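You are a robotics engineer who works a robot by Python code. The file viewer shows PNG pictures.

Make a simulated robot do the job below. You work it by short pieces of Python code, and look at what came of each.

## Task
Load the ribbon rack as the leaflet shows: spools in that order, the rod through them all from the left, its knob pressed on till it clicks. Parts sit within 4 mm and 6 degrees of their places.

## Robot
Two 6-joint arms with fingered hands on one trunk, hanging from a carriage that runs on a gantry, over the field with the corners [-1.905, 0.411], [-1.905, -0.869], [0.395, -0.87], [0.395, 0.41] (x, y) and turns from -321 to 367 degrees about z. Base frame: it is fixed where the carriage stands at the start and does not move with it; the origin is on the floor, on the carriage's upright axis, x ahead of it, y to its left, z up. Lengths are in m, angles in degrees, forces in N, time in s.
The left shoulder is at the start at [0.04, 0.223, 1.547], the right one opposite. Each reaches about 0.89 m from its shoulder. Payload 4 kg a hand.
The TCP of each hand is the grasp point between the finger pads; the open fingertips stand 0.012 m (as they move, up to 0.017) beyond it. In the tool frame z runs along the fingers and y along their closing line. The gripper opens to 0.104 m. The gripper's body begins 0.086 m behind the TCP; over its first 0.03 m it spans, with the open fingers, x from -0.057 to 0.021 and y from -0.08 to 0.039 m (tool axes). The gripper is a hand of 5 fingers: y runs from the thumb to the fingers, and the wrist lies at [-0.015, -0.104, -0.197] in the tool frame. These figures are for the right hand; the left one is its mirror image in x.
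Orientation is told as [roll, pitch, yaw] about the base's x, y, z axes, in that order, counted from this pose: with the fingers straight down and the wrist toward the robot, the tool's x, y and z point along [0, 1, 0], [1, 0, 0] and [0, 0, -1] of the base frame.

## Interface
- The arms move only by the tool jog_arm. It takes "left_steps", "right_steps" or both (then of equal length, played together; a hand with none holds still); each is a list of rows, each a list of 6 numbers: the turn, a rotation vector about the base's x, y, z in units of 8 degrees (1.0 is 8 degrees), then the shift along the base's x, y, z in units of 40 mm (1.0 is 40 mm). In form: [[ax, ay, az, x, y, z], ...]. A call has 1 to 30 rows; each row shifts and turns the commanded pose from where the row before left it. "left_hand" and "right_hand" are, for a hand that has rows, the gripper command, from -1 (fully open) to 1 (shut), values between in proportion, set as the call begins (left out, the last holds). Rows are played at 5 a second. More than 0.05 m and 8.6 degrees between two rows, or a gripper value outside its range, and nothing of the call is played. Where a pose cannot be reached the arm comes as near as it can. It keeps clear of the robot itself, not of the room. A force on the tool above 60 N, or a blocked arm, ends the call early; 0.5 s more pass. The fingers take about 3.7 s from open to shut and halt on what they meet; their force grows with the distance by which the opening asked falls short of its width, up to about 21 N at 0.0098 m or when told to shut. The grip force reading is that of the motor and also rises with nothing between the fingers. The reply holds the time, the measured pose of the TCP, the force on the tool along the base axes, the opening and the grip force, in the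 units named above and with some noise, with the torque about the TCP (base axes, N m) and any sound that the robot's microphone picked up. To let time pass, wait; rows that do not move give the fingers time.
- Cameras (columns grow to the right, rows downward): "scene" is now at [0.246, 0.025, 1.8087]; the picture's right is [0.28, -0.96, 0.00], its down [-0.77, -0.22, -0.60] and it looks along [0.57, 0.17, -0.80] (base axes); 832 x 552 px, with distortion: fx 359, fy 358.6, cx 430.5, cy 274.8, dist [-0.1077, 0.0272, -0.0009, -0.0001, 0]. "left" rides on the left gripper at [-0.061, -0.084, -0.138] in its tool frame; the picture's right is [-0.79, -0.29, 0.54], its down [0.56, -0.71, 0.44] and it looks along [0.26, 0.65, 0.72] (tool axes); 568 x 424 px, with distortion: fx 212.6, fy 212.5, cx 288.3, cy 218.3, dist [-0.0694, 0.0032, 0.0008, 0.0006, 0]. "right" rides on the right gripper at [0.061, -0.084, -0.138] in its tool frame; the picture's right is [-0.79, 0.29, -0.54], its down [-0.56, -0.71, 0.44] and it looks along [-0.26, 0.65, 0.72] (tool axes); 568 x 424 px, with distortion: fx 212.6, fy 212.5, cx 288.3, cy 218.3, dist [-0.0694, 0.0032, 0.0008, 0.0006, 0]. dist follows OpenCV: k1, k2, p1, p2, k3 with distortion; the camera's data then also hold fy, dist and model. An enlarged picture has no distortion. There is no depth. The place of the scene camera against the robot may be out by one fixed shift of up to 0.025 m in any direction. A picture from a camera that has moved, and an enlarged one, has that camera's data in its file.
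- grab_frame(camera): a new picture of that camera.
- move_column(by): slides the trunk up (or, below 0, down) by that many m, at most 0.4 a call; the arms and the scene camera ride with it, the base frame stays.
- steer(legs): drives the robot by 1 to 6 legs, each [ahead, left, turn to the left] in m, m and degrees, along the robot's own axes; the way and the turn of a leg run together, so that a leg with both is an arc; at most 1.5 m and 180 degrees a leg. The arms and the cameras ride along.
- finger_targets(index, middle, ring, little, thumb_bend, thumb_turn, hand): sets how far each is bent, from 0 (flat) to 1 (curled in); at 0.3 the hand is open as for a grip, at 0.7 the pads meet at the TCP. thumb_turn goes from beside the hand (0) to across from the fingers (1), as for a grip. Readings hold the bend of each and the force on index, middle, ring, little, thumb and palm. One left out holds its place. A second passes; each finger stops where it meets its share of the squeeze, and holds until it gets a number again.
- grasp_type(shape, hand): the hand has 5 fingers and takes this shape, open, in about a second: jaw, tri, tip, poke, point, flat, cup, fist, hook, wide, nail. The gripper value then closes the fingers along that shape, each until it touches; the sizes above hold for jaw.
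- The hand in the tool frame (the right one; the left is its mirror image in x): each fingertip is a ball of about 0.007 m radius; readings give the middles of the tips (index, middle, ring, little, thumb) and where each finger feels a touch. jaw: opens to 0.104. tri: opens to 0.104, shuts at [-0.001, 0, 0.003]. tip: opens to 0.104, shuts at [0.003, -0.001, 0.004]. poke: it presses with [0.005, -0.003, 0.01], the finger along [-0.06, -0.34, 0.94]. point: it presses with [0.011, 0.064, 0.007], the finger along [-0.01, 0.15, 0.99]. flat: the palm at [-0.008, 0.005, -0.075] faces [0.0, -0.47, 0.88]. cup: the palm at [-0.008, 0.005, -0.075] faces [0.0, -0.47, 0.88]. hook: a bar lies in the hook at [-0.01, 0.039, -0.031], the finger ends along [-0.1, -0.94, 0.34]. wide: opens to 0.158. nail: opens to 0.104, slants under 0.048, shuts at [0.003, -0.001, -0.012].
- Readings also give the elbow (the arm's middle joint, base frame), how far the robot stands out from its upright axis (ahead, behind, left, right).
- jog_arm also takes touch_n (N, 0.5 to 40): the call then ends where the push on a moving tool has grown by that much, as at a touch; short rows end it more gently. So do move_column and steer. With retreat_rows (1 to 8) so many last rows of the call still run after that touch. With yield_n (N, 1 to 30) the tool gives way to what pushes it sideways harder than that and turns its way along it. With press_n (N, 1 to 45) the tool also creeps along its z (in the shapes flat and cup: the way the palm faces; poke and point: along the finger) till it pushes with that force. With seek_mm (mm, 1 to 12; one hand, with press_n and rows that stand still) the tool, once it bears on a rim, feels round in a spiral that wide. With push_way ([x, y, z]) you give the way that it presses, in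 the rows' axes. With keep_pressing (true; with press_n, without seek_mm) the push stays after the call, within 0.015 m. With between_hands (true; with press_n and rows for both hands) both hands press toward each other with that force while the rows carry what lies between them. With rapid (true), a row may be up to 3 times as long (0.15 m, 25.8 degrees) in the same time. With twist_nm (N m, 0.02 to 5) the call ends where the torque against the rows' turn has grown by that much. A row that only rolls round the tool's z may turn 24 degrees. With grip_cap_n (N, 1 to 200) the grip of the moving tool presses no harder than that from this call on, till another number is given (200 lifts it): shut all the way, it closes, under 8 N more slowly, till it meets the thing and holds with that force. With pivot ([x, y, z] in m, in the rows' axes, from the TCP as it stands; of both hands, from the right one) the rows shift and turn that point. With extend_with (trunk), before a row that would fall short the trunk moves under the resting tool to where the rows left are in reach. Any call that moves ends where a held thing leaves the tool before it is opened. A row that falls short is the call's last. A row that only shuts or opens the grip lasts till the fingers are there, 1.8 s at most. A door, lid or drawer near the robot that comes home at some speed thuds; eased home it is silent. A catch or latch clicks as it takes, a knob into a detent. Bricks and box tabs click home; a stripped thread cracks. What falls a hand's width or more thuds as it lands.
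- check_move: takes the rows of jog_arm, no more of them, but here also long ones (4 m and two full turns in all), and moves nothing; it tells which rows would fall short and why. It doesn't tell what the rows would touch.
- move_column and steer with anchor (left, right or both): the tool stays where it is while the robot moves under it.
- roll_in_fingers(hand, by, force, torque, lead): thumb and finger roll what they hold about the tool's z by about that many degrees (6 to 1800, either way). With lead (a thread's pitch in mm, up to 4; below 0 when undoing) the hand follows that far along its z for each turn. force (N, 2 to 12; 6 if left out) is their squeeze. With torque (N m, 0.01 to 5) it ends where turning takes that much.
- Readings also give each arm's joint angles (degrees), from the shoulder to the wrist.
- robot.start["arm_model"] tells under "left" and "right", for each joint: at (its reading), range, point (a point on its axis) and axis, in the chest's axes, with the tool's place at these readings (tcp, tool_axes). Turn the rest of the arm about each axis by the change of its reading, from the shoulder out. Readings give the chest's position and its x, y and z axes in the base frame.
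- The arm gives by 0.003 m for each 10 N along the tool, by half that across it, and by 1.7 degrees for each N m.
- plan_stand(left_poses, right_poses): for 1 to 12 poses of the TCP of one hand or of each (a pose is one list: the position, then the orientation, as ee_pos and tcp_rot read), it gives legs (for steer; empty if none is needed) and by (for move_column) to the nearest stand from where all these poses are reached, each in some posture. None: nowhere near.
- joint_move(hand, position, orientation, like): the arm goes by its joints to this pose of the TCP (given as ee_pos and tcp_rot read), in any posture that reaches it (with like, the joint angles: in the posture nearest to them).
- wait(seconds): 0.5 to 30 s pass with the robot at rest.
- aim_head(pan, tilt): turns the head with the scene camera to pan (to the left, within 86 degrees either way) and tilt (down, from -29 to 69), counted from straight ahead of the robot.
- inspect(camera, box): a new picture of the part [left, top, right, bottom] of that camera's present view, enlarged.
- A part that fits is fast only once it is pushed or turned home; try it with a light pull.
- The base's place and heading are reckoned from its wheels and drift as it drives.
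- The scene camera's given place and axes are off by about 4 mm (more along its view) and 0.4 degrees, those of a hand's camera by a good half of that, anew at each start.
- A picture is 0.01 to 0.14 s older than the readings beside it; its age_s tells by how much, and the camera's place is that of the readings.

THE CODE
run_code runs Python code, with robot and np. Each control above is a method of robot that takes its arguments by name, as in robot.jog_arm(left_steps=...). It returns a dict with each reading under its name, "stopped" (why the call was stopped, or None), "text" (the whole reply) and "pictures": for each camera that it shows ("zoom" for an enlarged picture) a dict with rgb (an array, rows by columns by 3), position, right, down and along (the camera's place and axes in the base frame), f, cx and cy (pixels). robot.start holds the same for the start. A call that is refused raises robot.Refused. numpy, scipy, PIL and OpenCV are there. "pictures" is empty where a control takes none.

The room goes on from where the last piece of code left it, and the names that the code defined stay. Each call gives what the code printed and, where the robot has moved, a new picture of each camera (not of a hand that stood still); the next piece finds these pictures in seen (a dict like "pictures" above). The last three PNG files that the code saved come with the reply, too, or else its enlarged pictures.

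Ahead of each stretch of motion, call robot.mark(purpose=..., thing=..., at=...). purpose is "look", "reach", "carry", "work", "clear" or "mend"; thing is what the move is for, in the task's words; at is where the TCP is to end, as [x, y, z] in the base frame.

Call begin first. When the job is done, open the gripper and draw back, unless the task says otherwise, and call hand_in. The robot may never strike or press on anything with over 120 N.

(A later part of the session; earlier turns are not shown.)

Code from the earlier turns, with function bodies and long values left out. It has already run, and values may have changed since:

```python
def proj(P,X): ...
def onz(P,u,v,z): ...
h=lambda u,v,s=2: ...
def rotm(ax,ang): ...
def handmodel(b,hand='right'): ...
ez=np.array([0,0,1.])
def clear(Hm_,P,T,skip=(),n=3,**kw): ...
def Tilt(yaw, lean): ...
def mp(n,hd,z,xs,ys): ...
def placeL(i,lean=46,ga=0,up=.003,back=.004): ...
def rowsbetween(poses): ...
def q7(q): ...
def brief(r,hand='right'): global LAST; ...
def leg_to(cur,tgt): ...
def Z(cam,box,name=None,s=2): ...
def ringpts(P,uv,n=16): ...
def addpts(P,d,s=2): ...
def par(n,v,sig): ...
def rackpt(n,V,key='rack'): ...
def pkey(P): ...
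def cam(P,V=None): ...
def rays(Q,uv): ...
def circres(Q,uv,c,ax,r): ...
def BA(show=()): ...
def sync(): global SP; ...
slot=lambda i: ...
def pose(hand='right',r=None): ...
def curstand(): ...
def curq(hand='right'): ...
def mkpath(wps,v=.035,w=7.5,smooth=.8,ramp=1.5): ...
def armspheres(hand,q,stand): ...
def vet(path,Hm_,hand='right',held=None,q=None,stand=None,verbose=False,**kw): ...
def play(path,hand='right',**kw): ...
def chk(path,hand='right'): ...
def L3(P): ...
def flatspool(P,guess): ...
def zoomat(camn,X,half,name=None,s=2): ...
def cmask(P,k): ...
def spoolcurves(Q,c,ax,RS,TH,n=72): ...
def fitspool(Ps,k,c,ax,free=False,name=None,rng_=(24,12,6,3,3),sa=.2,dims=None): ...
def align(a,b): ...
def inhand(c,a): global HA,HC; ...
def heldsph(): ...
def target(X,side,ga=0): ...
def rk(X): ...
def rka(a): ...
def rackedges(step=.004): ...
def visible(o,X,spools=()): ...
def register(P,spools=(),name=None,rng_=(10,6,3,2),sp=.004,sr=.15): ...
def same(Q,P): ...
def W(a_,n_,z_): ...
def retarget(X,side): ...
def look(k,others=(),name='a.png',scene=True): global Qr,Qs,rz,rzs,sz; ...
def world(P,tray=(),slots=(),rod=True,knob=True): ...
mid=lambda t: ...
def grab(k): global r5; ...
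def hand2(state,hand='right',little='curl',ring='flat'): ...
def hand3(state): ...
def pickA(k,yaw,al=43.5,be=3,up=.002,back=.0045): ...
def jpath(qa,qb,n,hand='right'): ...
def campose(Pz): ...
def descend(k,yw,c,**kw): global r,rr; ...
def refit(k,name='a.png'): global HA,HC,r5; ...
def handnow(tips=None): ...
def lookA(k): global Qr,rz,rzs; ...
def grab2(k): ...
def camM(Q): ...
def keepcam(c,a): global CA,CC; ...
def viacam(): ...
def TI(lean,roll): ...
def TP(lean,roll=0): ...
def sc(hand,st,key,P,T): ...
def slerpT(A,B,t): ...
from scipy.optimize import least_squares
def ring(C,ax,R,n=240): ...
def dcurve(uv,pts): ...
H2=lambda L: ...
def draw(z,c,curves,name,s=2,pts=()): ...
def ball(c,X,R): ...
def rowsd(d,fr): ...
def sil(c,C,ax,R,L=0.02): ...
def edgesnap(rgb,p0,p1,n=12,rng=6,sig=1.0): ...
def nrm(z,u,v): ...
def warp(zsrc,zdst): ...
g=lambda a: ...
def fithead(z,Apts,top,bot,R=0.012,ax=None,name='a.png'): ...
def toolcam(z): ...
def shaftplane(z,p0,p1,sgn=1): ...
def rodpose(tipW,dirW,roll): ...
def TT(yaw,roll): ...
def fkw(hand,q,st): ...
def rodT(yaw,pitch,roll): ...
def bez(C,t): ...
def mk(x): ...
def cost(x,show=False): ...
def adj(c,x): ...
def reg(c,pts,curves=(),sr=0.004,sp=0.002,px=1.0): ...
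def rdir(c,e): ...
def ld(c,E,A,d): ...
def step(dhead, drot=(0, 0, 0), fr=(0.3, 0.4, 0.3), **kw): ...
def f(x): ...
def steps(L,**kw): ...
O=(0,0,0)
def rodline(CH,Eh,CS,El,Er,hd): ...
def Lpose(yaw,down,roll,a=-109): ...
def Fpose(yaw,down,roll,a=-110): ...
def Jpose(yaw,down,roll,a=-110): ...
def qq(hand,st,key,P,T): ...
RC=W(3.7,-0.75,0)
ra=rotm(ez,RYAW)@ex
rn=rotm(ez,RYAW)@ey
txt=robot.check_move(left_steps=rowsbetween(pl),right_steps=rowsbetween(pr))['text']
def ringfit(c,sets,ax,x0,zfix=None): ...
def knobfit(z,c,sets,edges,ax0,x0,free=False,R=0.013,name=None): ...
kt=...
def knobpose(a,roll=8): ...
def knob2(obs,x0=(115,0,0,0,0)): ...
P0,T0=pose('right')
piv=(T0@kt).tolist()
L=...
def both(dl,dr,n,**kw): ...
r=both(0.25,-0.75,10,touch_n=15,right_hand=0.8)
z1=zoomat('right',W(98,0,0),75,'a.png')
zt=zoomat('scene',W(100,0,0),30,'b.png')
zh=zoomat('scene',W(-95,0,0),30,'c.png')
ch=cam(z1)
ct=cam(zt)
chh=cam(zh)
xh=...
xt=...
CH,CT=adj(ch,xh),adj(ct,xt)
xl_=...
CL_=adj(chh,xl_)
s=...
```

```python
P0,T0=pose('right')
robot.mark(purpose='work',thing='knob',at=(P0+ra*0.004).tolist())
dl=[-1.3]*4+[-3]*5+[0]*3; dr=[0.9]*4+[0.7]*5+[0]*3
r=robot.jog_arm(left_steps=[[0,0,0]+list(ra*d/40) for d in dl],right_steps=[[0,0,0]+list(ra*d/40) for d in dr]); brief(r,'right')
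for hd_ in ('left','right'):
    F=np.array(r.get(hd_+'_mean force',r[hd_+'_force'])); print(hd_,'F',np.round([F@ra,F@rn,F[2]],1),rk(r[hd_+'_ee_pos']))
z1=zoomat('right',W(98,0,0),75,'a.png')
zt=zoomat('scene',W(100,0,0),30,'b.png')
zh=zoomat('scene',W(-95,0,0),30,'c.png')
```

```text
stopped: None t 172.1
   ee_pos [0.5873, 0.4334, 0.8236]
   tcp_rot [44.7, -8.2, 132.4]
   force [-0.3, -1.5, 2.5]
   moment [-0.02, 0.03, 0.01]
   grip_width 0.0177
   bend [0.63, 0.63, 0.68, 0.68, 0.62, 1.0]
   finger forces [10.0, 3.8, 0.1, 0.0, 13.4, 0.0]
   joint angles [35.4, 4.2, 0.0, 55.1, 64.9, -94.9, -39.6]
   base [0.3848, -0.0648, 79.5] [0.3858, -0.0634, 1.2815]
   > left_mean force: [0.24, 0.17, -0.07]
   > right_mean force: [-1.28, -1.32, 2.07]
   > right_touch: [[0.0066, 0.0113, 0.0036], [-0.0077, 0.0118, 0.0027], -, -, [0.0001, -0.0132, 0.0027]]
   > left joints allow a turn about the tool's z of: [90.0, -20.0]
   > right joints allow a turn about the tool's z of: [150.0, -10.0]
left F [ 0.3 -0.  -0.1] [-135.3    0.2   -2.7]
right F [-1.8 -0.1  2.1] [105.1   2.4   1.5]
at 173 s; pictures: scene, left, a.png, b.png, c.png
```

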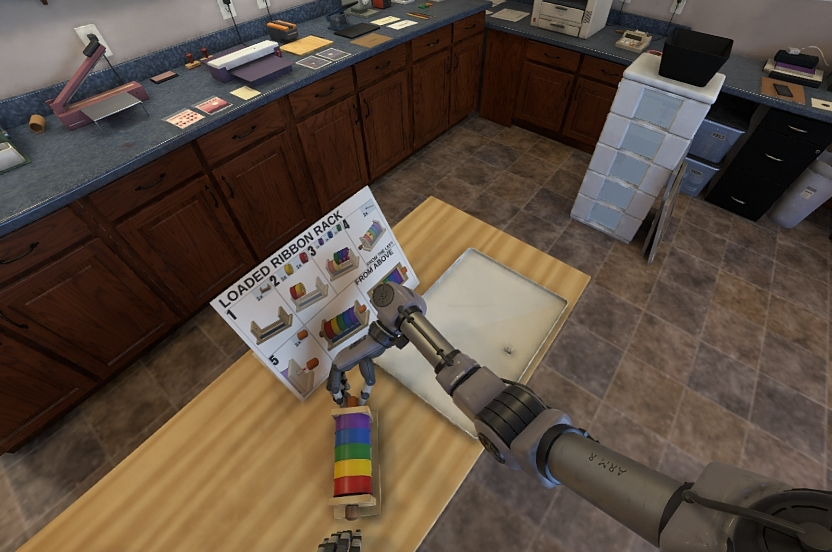

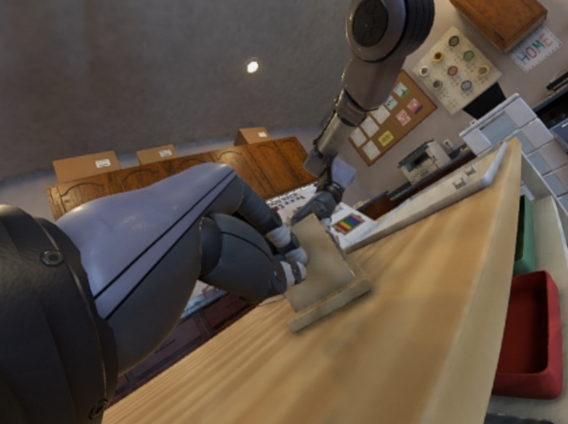

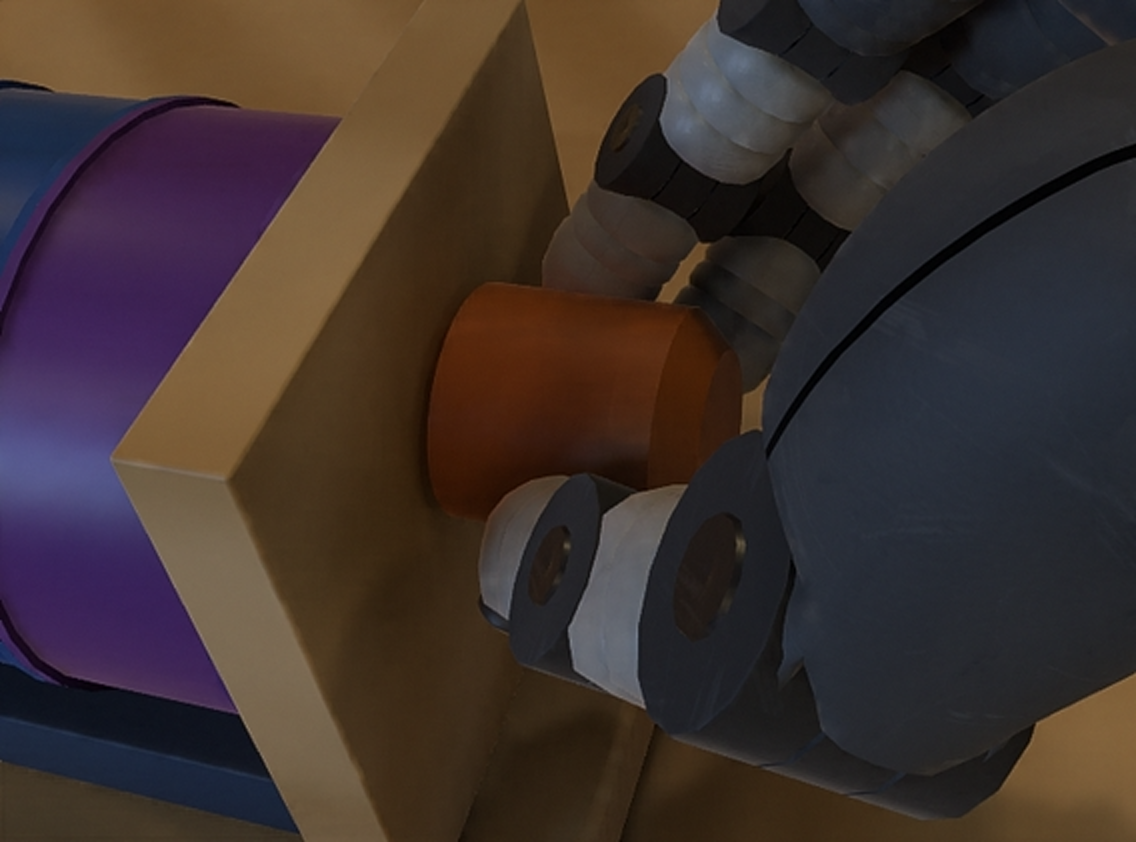

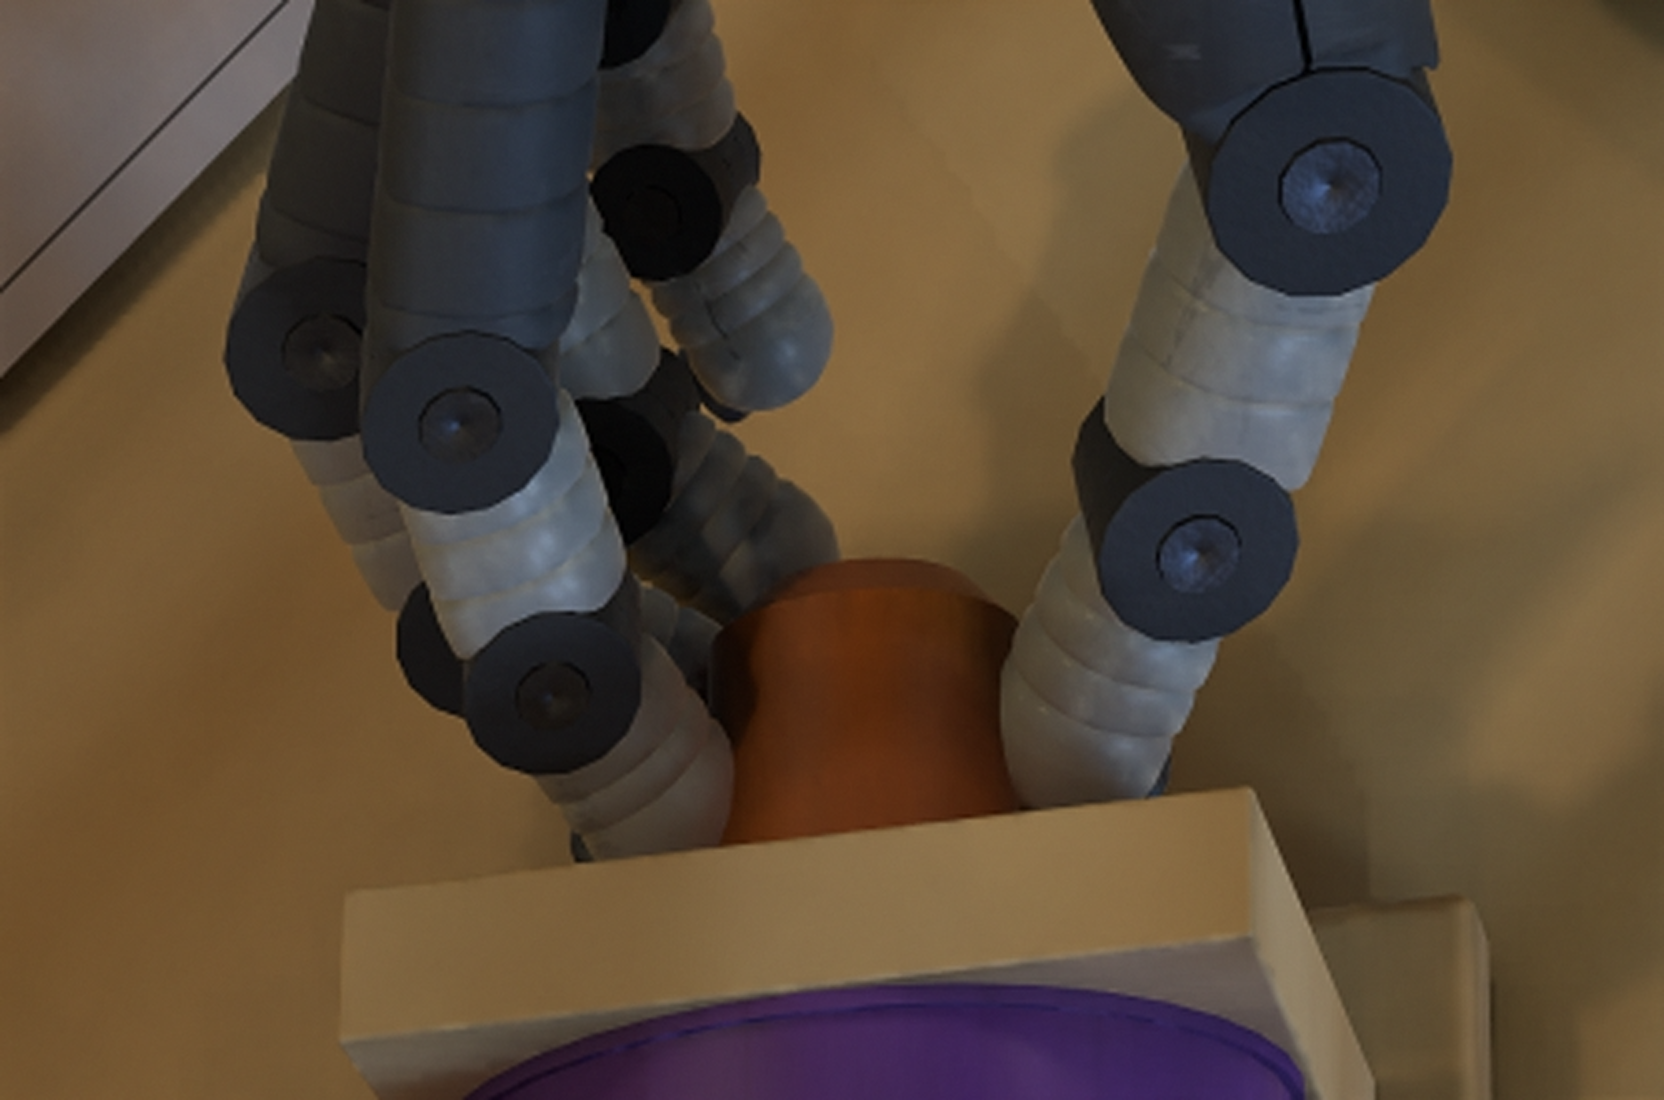

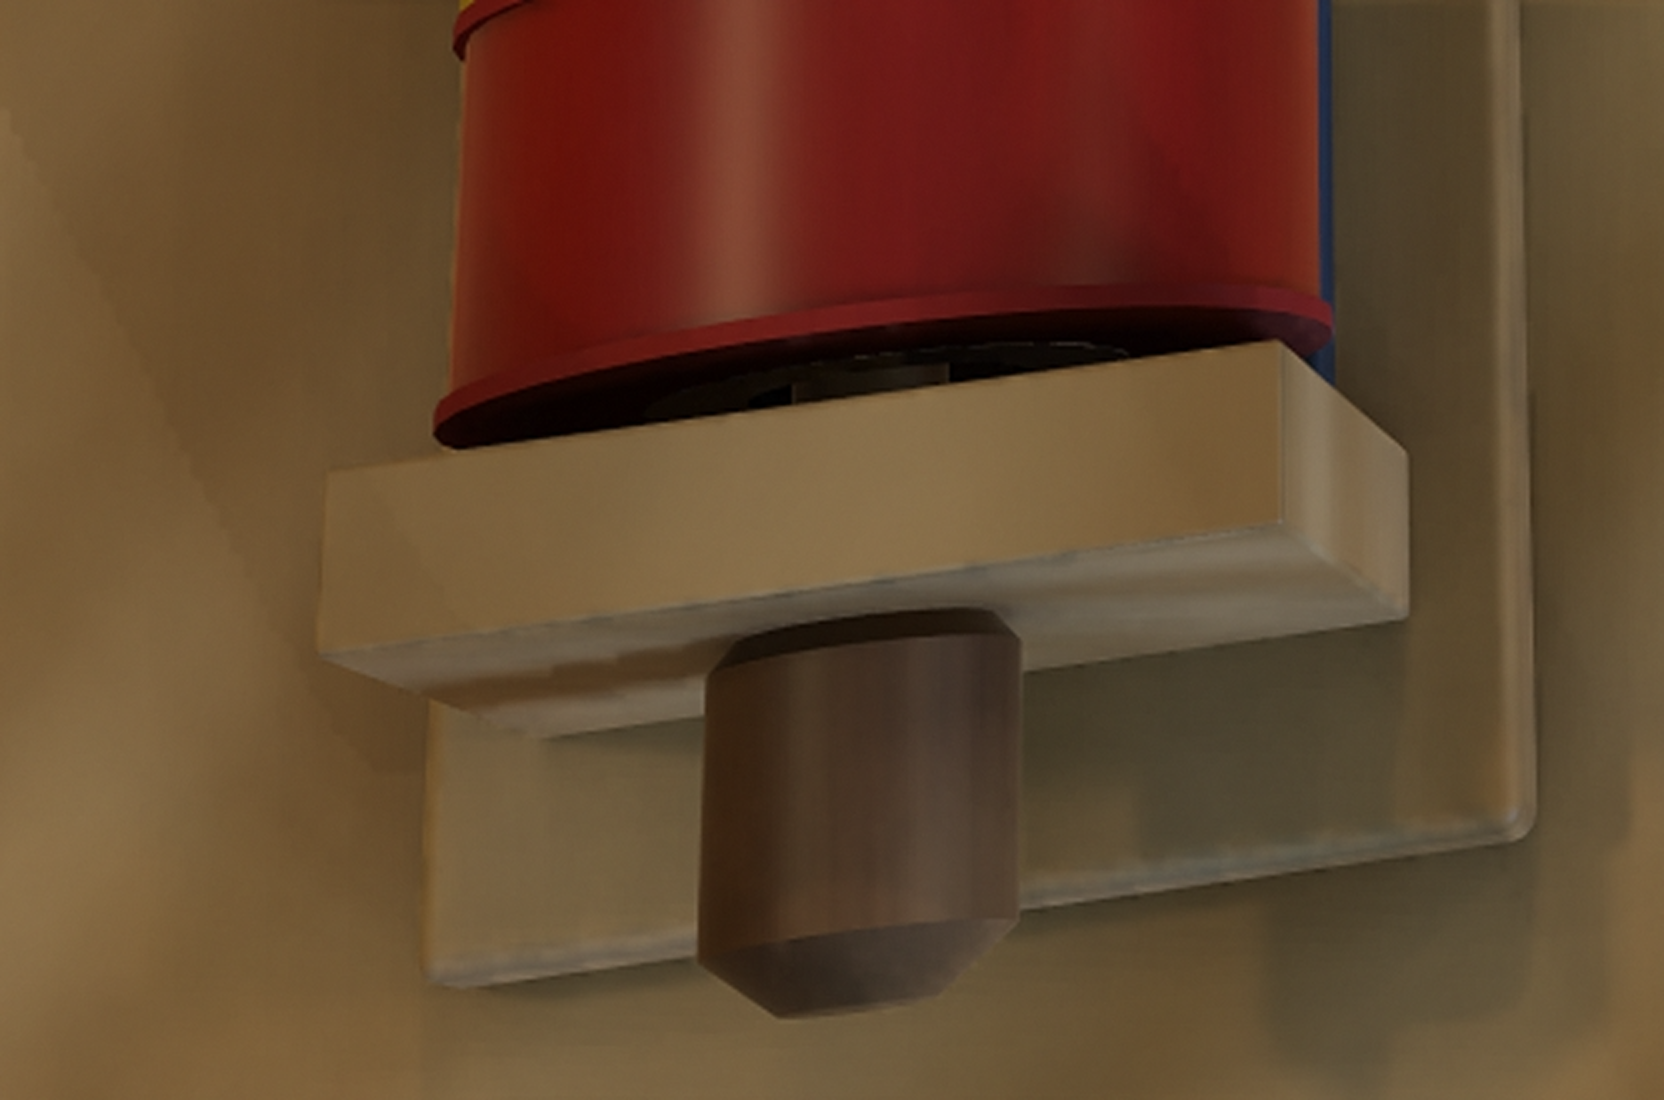

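```python
P0,T0=pose('right')
robot.mark(purpose='work',thing='spools',at=(P0-ra*0.003).tolist())
r=steps([((-1.2,0,0.2),O)]*3+[((0,0,0),O)]*2)
z1=zoomat('right',W(98,0,0),75,'a.png')
zt=zoomat('scene',W(100,0,0),30,'b.png')
zh=zoomat('scene',W(-95,0,0),30,'c.png')
```

```text
stopped: None t 174.3
   ee_pos [0.5847, 0.4322, 0.8241]
   tcp_rot [44.7, -8.2, 132.4]
   force [1.9, 0.3, 0.2]
   moment [-0.02, 0.02, -0.01]
   grip_width 0.0177
   bend [0.64, 0.63, 0.68, 0.68, 0.62, 1.0]
   finger forces [9.4, 3.8, 0.0, 0.1, 14.2, 0.0]
   joint angles [35.0, 4.1, 0.0, 56.0, 64.8, -95.0, -39.1]
   base [0.3849, -0.0648, 79.5] [0.3863, -0.0633, 1.2815]
   > left_mean force: [0.2, 0.21, -0.37]
   > right_mean force: [1.78, 0.32, 0.07]
   > right_touch: [[0.0066, 0.0104, 0.0046], [-0.0079, 0.0115, 0.002], -, -, [0.0006, -0.0131, 0.0026]]
   > right joints allow a turn about the tool's z of: [150.0, -10.0]
F a,n,z [ 1.6 -1.1  0.2] head [100.9   0.1  -3.5]
at 174 s; pictures: scene, a.png, b.png, c.png
```

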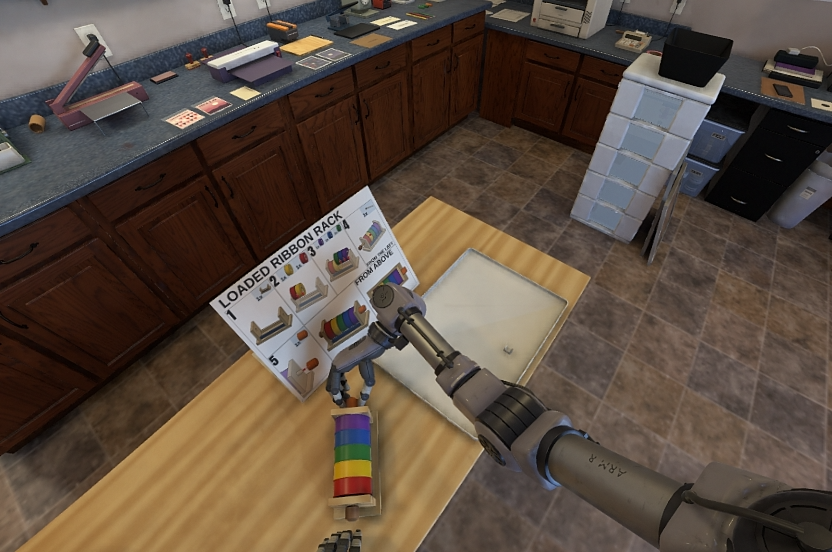

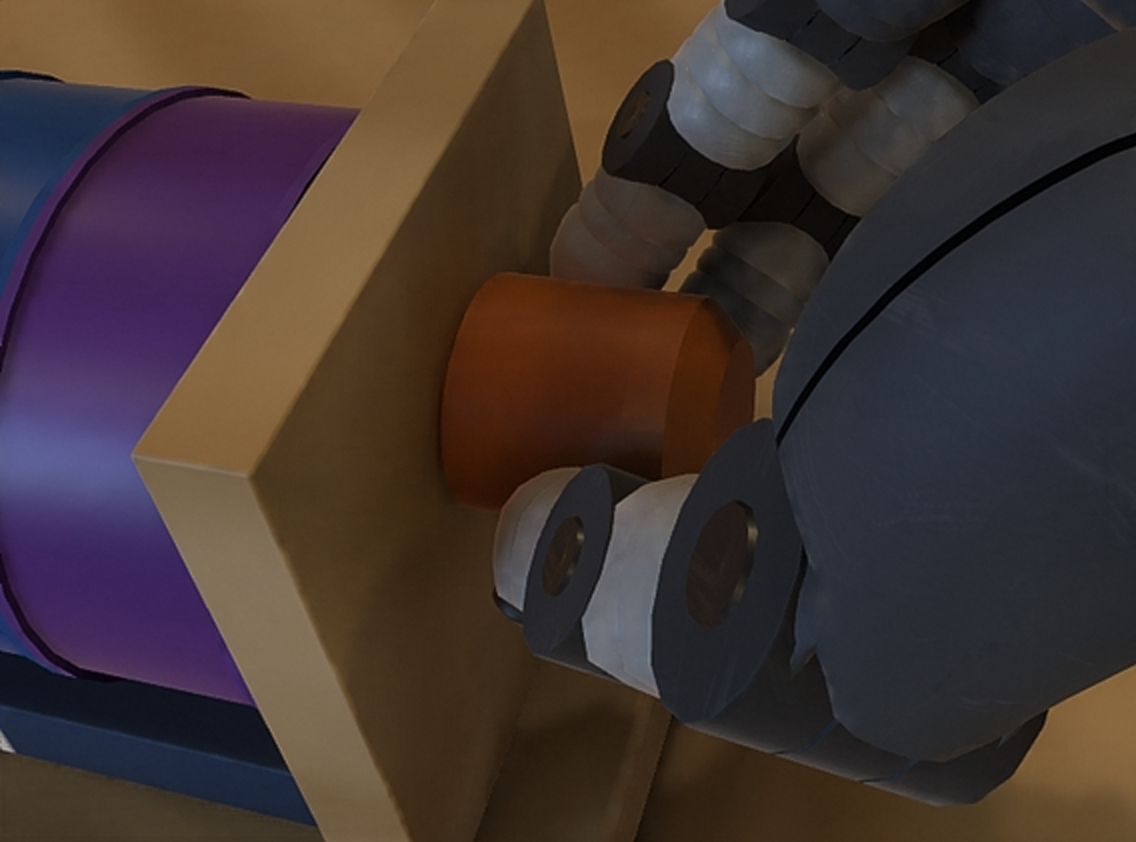

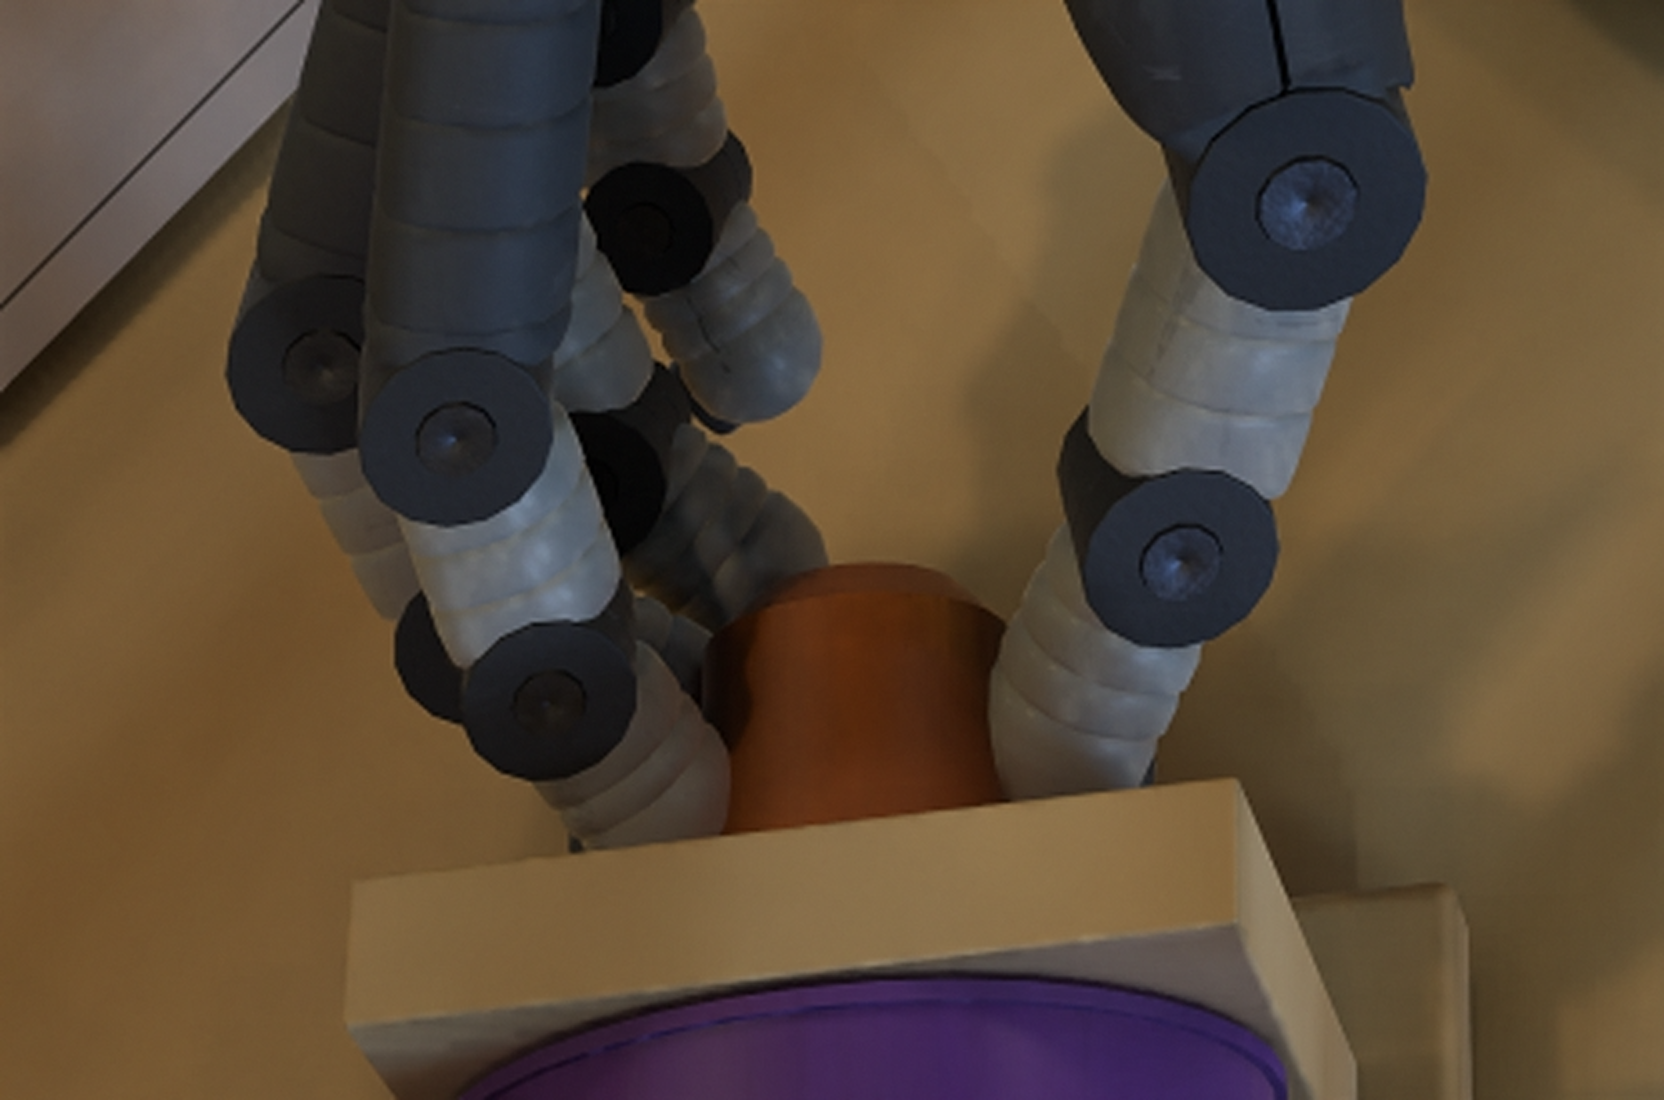

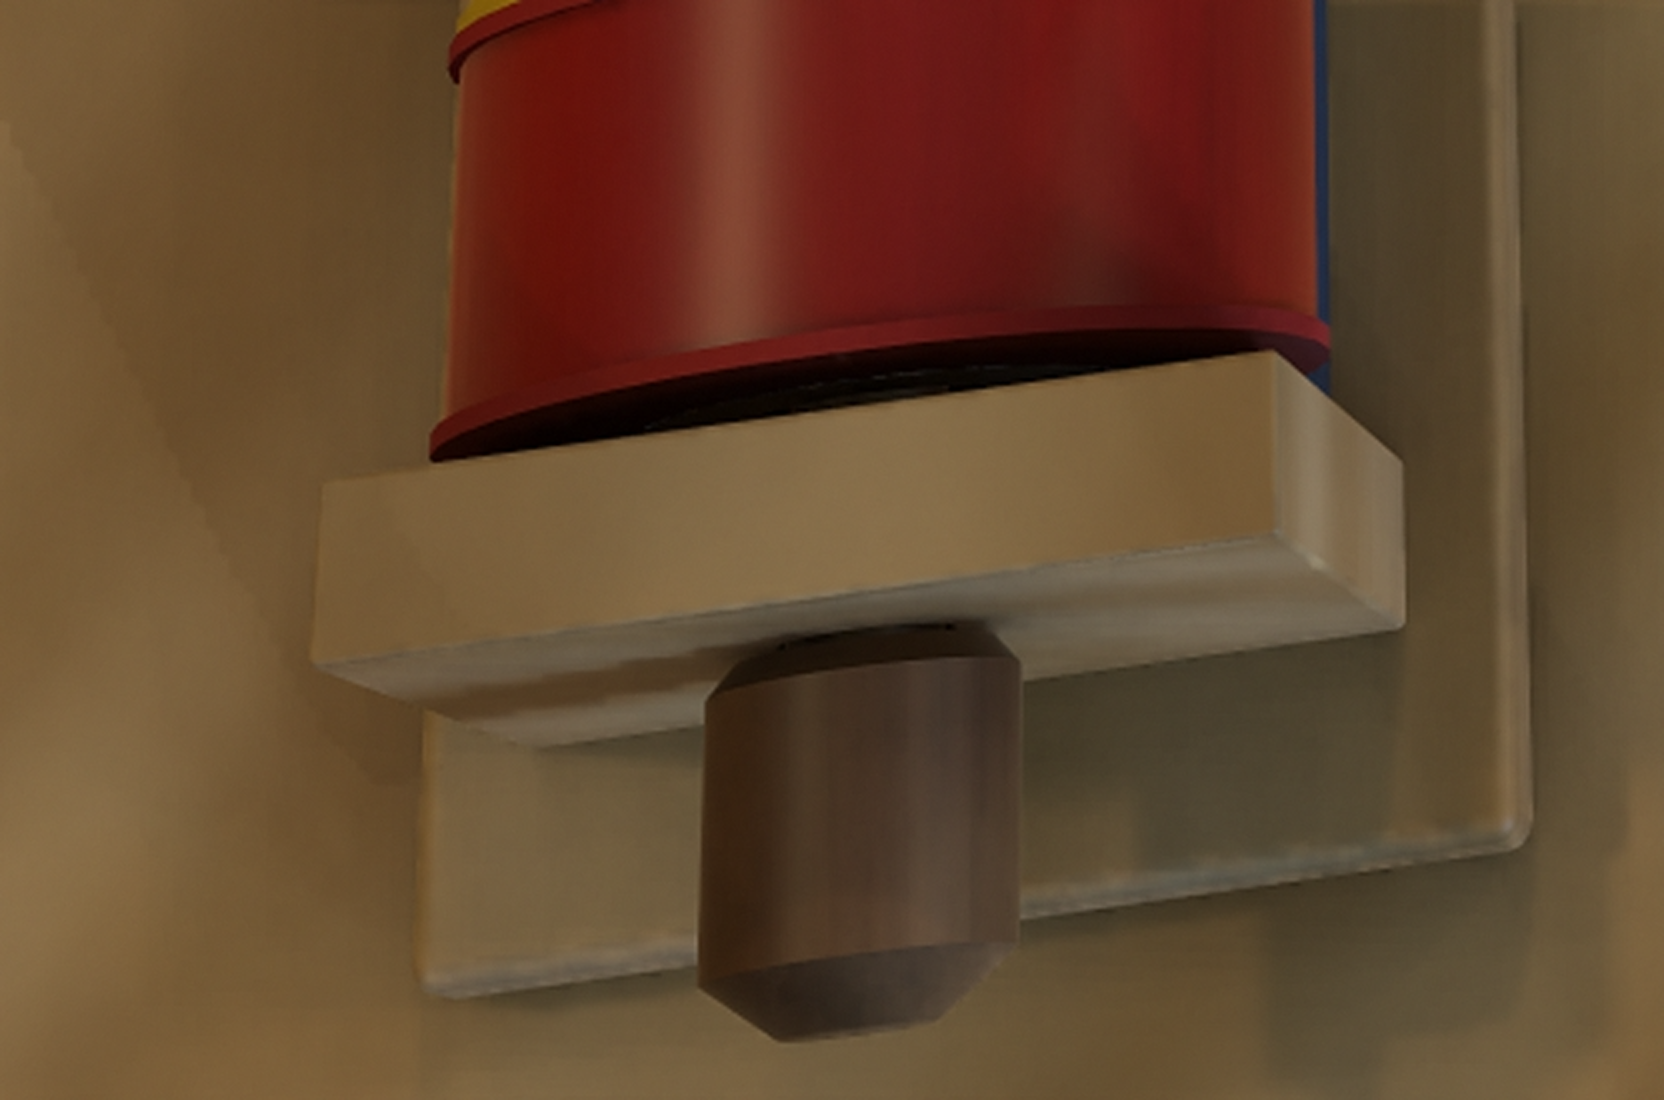

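```python
r=steps([((-0.8,0,0),O)]*2+[((0,0,0),O)]*2)
z1=zoomat('right',W(98,0,0),75,'a.png')
zt=zoomat('scene',W(100,0,0),30,'b.png')
zh=zoomat('scene',W(-95,0,0),30,'c.png')
```

```text
stopped: None t 175.2
   ee_pos [0.5845, 0.4312, 0.824]
   tcp_rot [44.6, -8.1, 132.5]
   force [2.3, 1.5, 0.5]
   moment [-0.02, 0.03, -0.01]
   grip_width 0.0177
   bend [0.64, 0.63, 0.68, 0.68, 0.62, 1.0]
   finger forces [9.8, 4.0, 0.0, 0.0, 14.0, 0.1]
   joint angles [34.5, 4.0, 0.0, 56.7, 64.8, -95.0, -38.8]
   base [0.3849, -0.0648, 79.5] [0.3863, -0.0631, 1.2815]
   > left_mean force: [-0.05, -0.09, -0.19]
   > right_mean force: [1.63, 0.74, 1.11]
   > right_touch: [[0.0059, 0.0103, 0.0041], [-0.009, 0.0118, 0.0019], -, -, [0.0, -0.0123, 0.0017]]
   > right joints allow a turn about the tool's z of: [150.0, -10.0]
F a,n,z [ 2.7 -0.5  0.5] head [100.1  -0.5  -3.6]
at 175 s; pictures: scene, a.png, b.png, c.png
```

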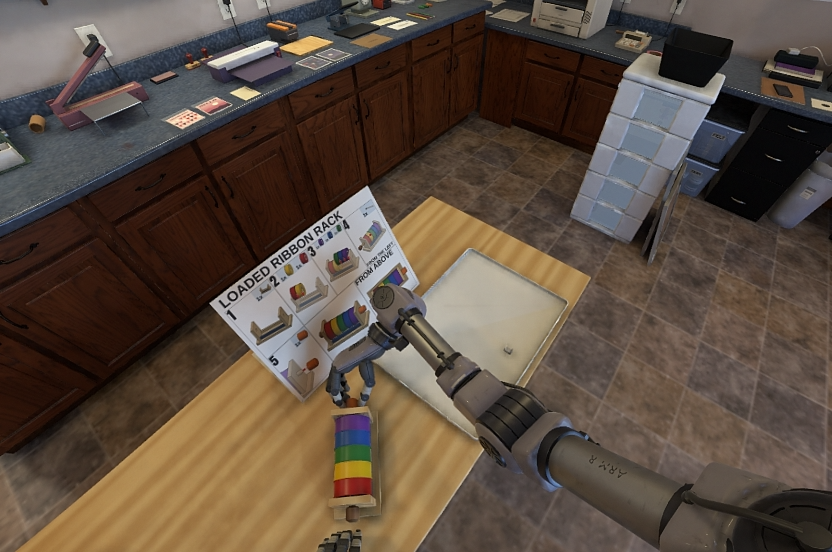

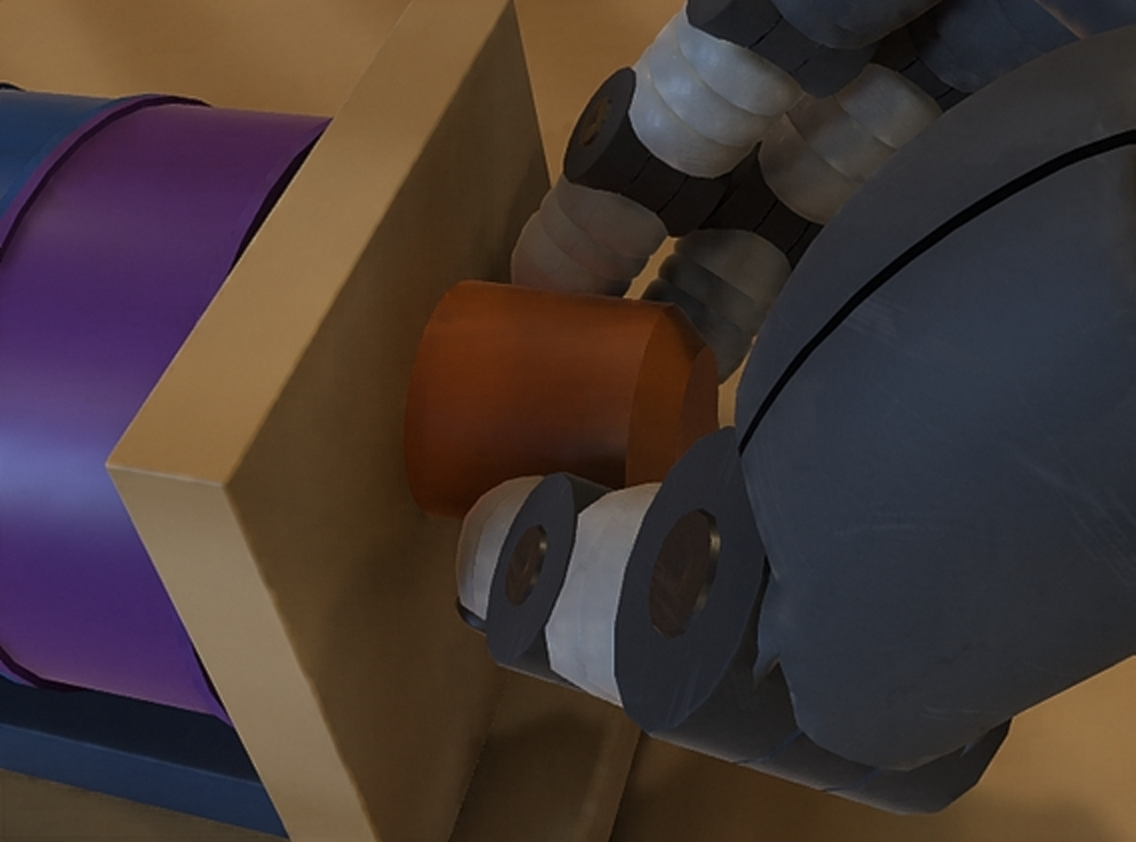

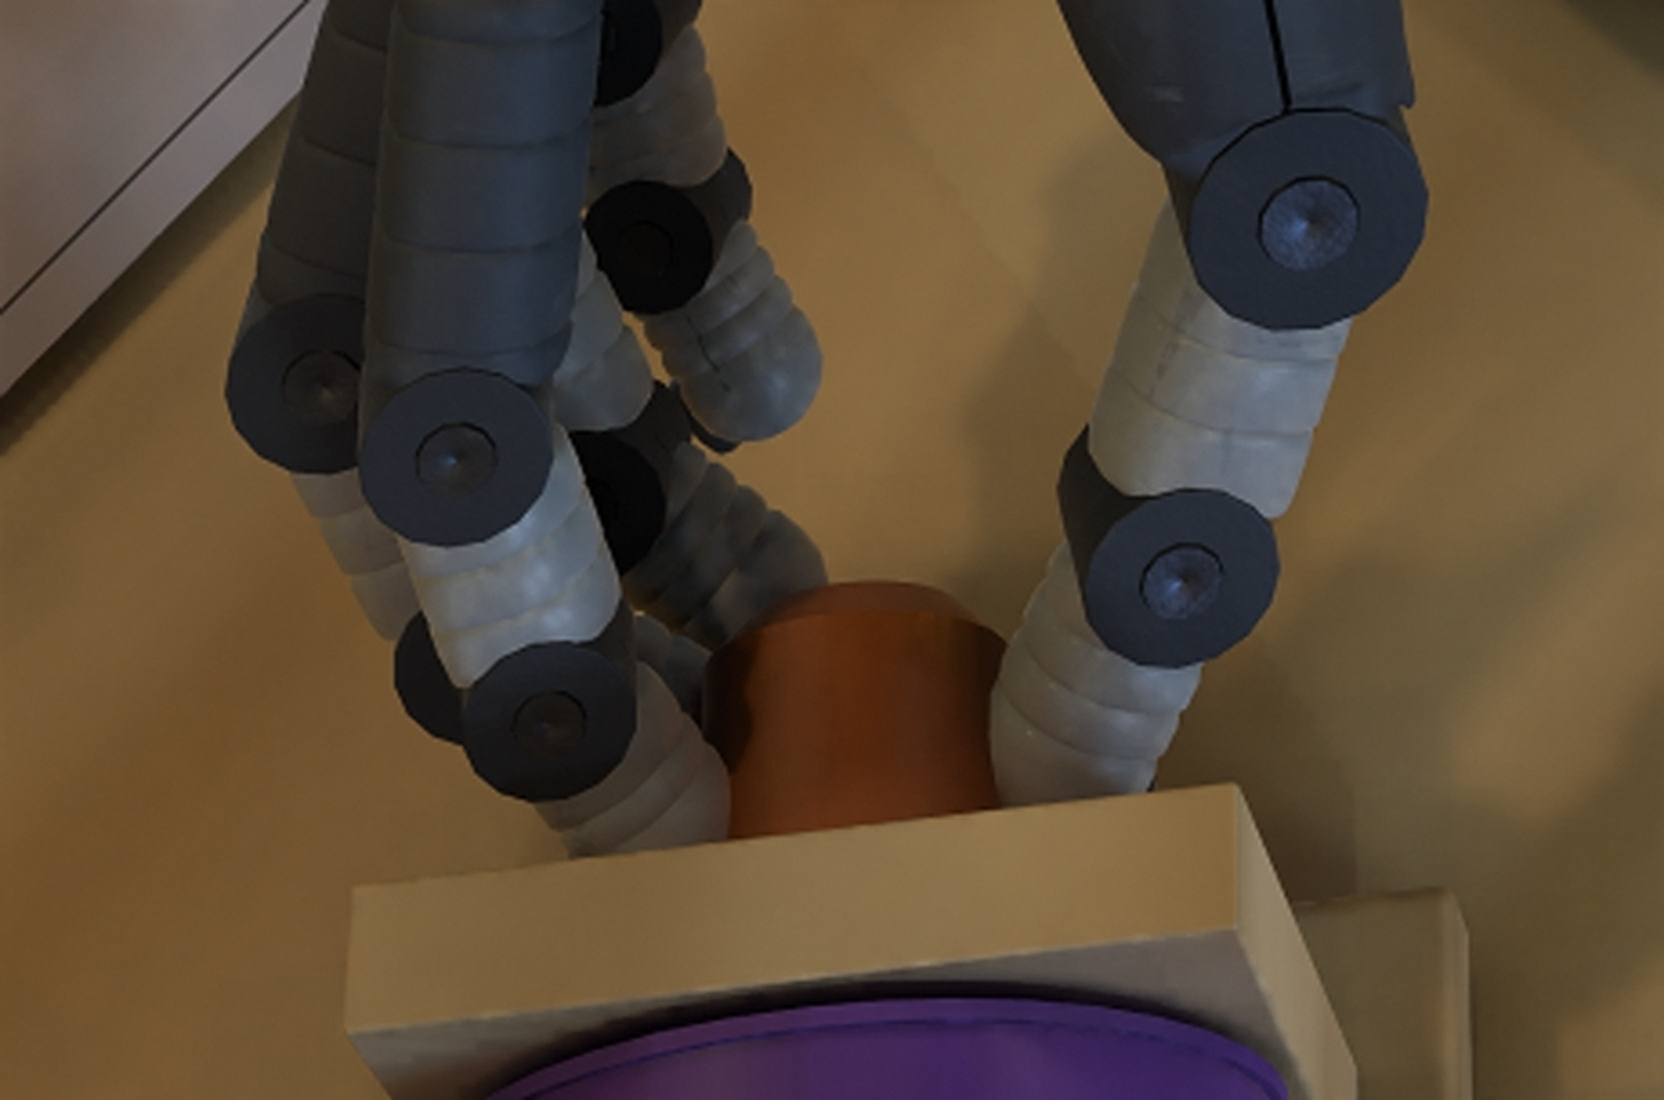

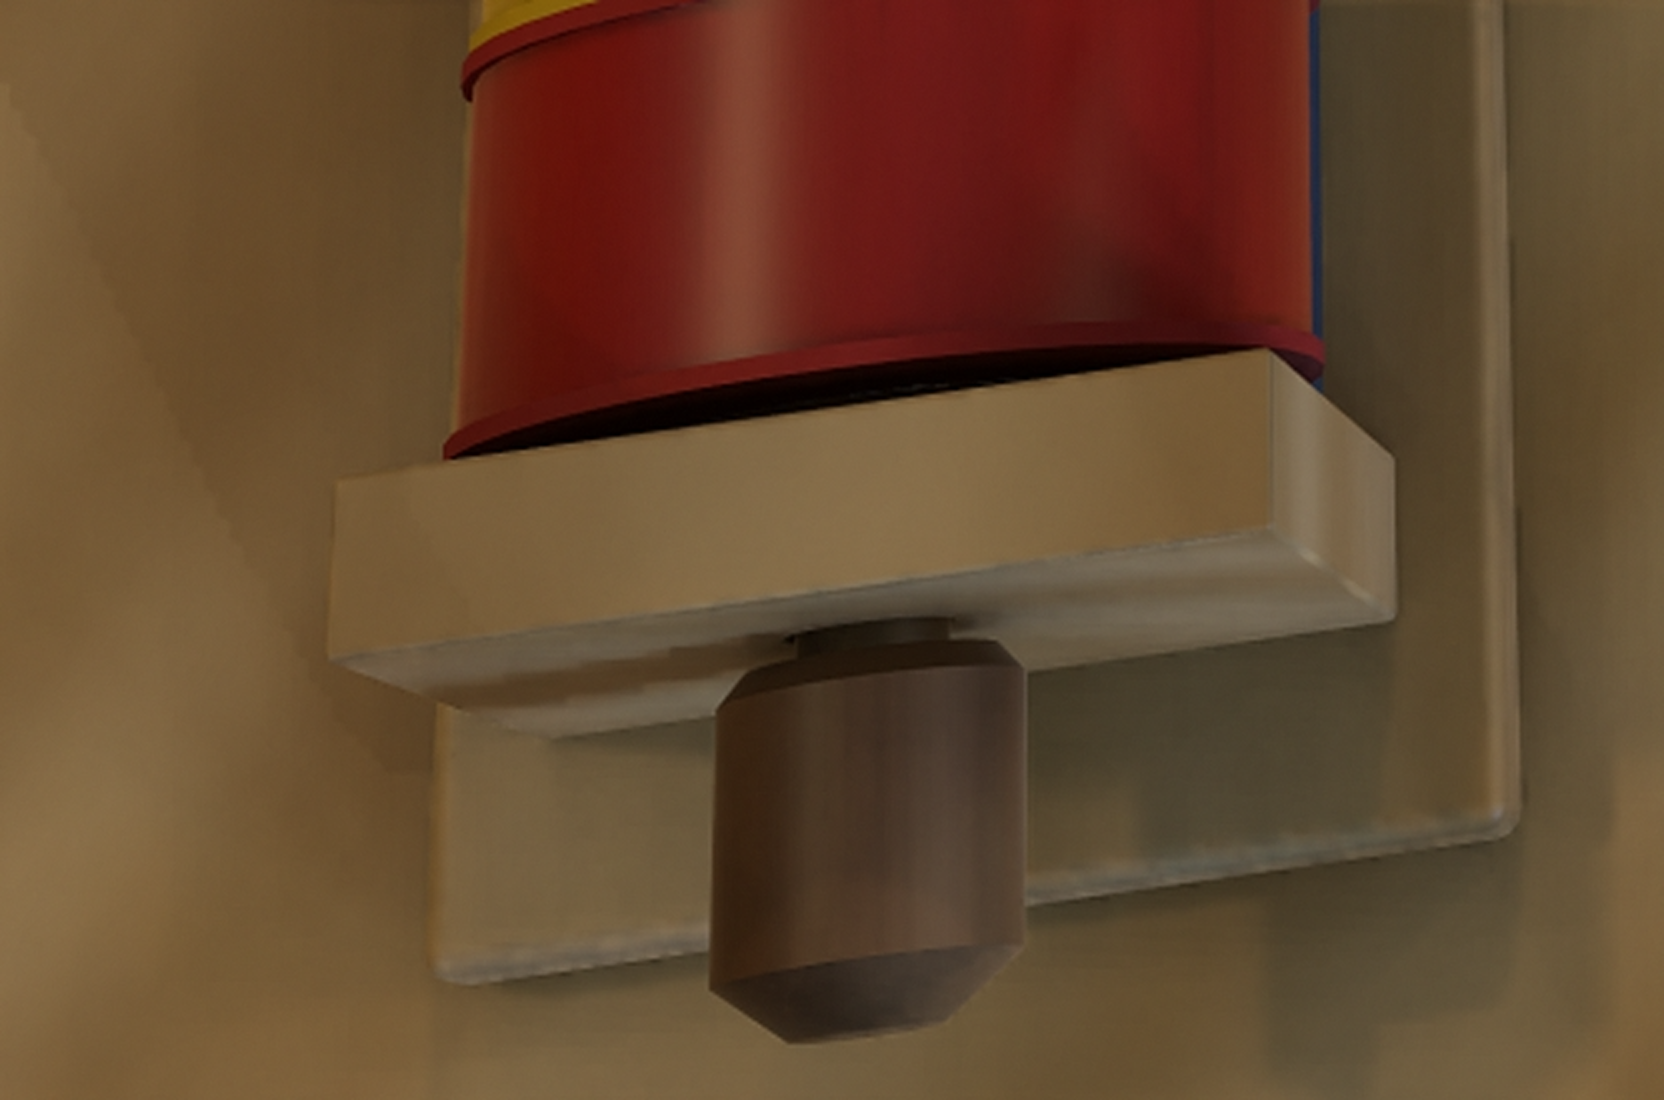

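```python
P0,T0=pose('right'); Pl,Tl=pose('left')
Pe=P0+ra*0.03-rn*0.15+ez*0.13; Te=slerpT(T0,Tilt(100,0),0.4)
pr=mkpath([(P0,T0),(P0+ra*0.012+ez*0.012,T0),(P0+ra*0.025+ez*0.05-rn*0.01,T0),(Pe,Te)],v=0.025,w=5)
Ple=Pl-ra*0.08+rn*0.06+ez*0.13; Tle=rotm(rn,8)@Tl
for v_ in np.arange(0.03,0.008,-0.0005):
    pl=mkpath([(Pl,Tl),(Pl-ra*0.025+ez*0.04+rn*0.01,Tl),(Ple,Tle)],v=v_,w=5)
    if len(pl)>=len(pr): break
print(len(pl),len(pr)); assert len(pl)==len(pr)
vet(pr,handmodel([.5]*5,'right'),'right',rod=False,knob=False); vet(pl,handmodel([.5]*5,'left'),'left',rod=False,knob=False)
txt=robot.check_move(left_steps=rowsbetween(pl),right_steps=rowsbetween(pr))['text']; print(txt[:100]); assert txt.startswith('every')
print([clear(handmodel([b]*5,'right'),P,T,rod=False,knob=False,n=1) for b,(P,T) in zip(np.linspace(.55,.3,len(pr)),pr)])
robot.mark(purpose='clear',thing='knob',at=Pe.tolist())
zero=[[0]*6]*3
r=robot.jog_arm(left_steps=zero+[list(x) for x in rowsbetween(pl)],right_steps=zero+[list(x) for x in rowsbetween(pr)],left_hand=-1,right_hand=-1); brief(r,'right'); brief(r,'left')
z1=zoomat('right',W(20,0,0),85,'a.png')
zt=zoomat('scene',W(70,0,0),45,'b.png')
zh=zoomat('scene',W(-55,0,0),50,'c.png')
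```

```text
12 12
rows 11 hand [(-3.8, 'upR', 'i2', 0), (1.5, 'upR', 'i2', 1), (11.9, 'upR', 'i2', 2)] arm (119.1, 'trayfloor', 'arm', 0)
 q end [ 15.  30. 112.  74. -94.  -6.] min margin 15 max q6 -94 max dq 9 ik err 0.1
rows 11 hand [(19.0, 'upL', 'r2', 0), (22.0, 'upL', 'r2', 1), (31.5, 'upL', 'm2', 2)] arm (27.5, 'table', 'arm', 0)
 q end [-46.  21. 144.  81. -26. -64.] min margin 0 max q6 -26 max dq 6 ik err 26.2
left hand would fall short: row 10, 11 (row 10: joint 3 at its end (1 is at the shoulder); short by 
Traceback (most recent call last):
  File "code154", line 10, in <module>
    txt=robot.check_move(left_steps=rowsbetween(pl),right_steps=rowsbetween(pr))['text']; print(txt[:100]); assert txt.startswith('every')
                                                                                                                   ~~~~~~~~~~~~~~^^^^^^^^^
AssertionError
at 175 s; pictures: scene
```

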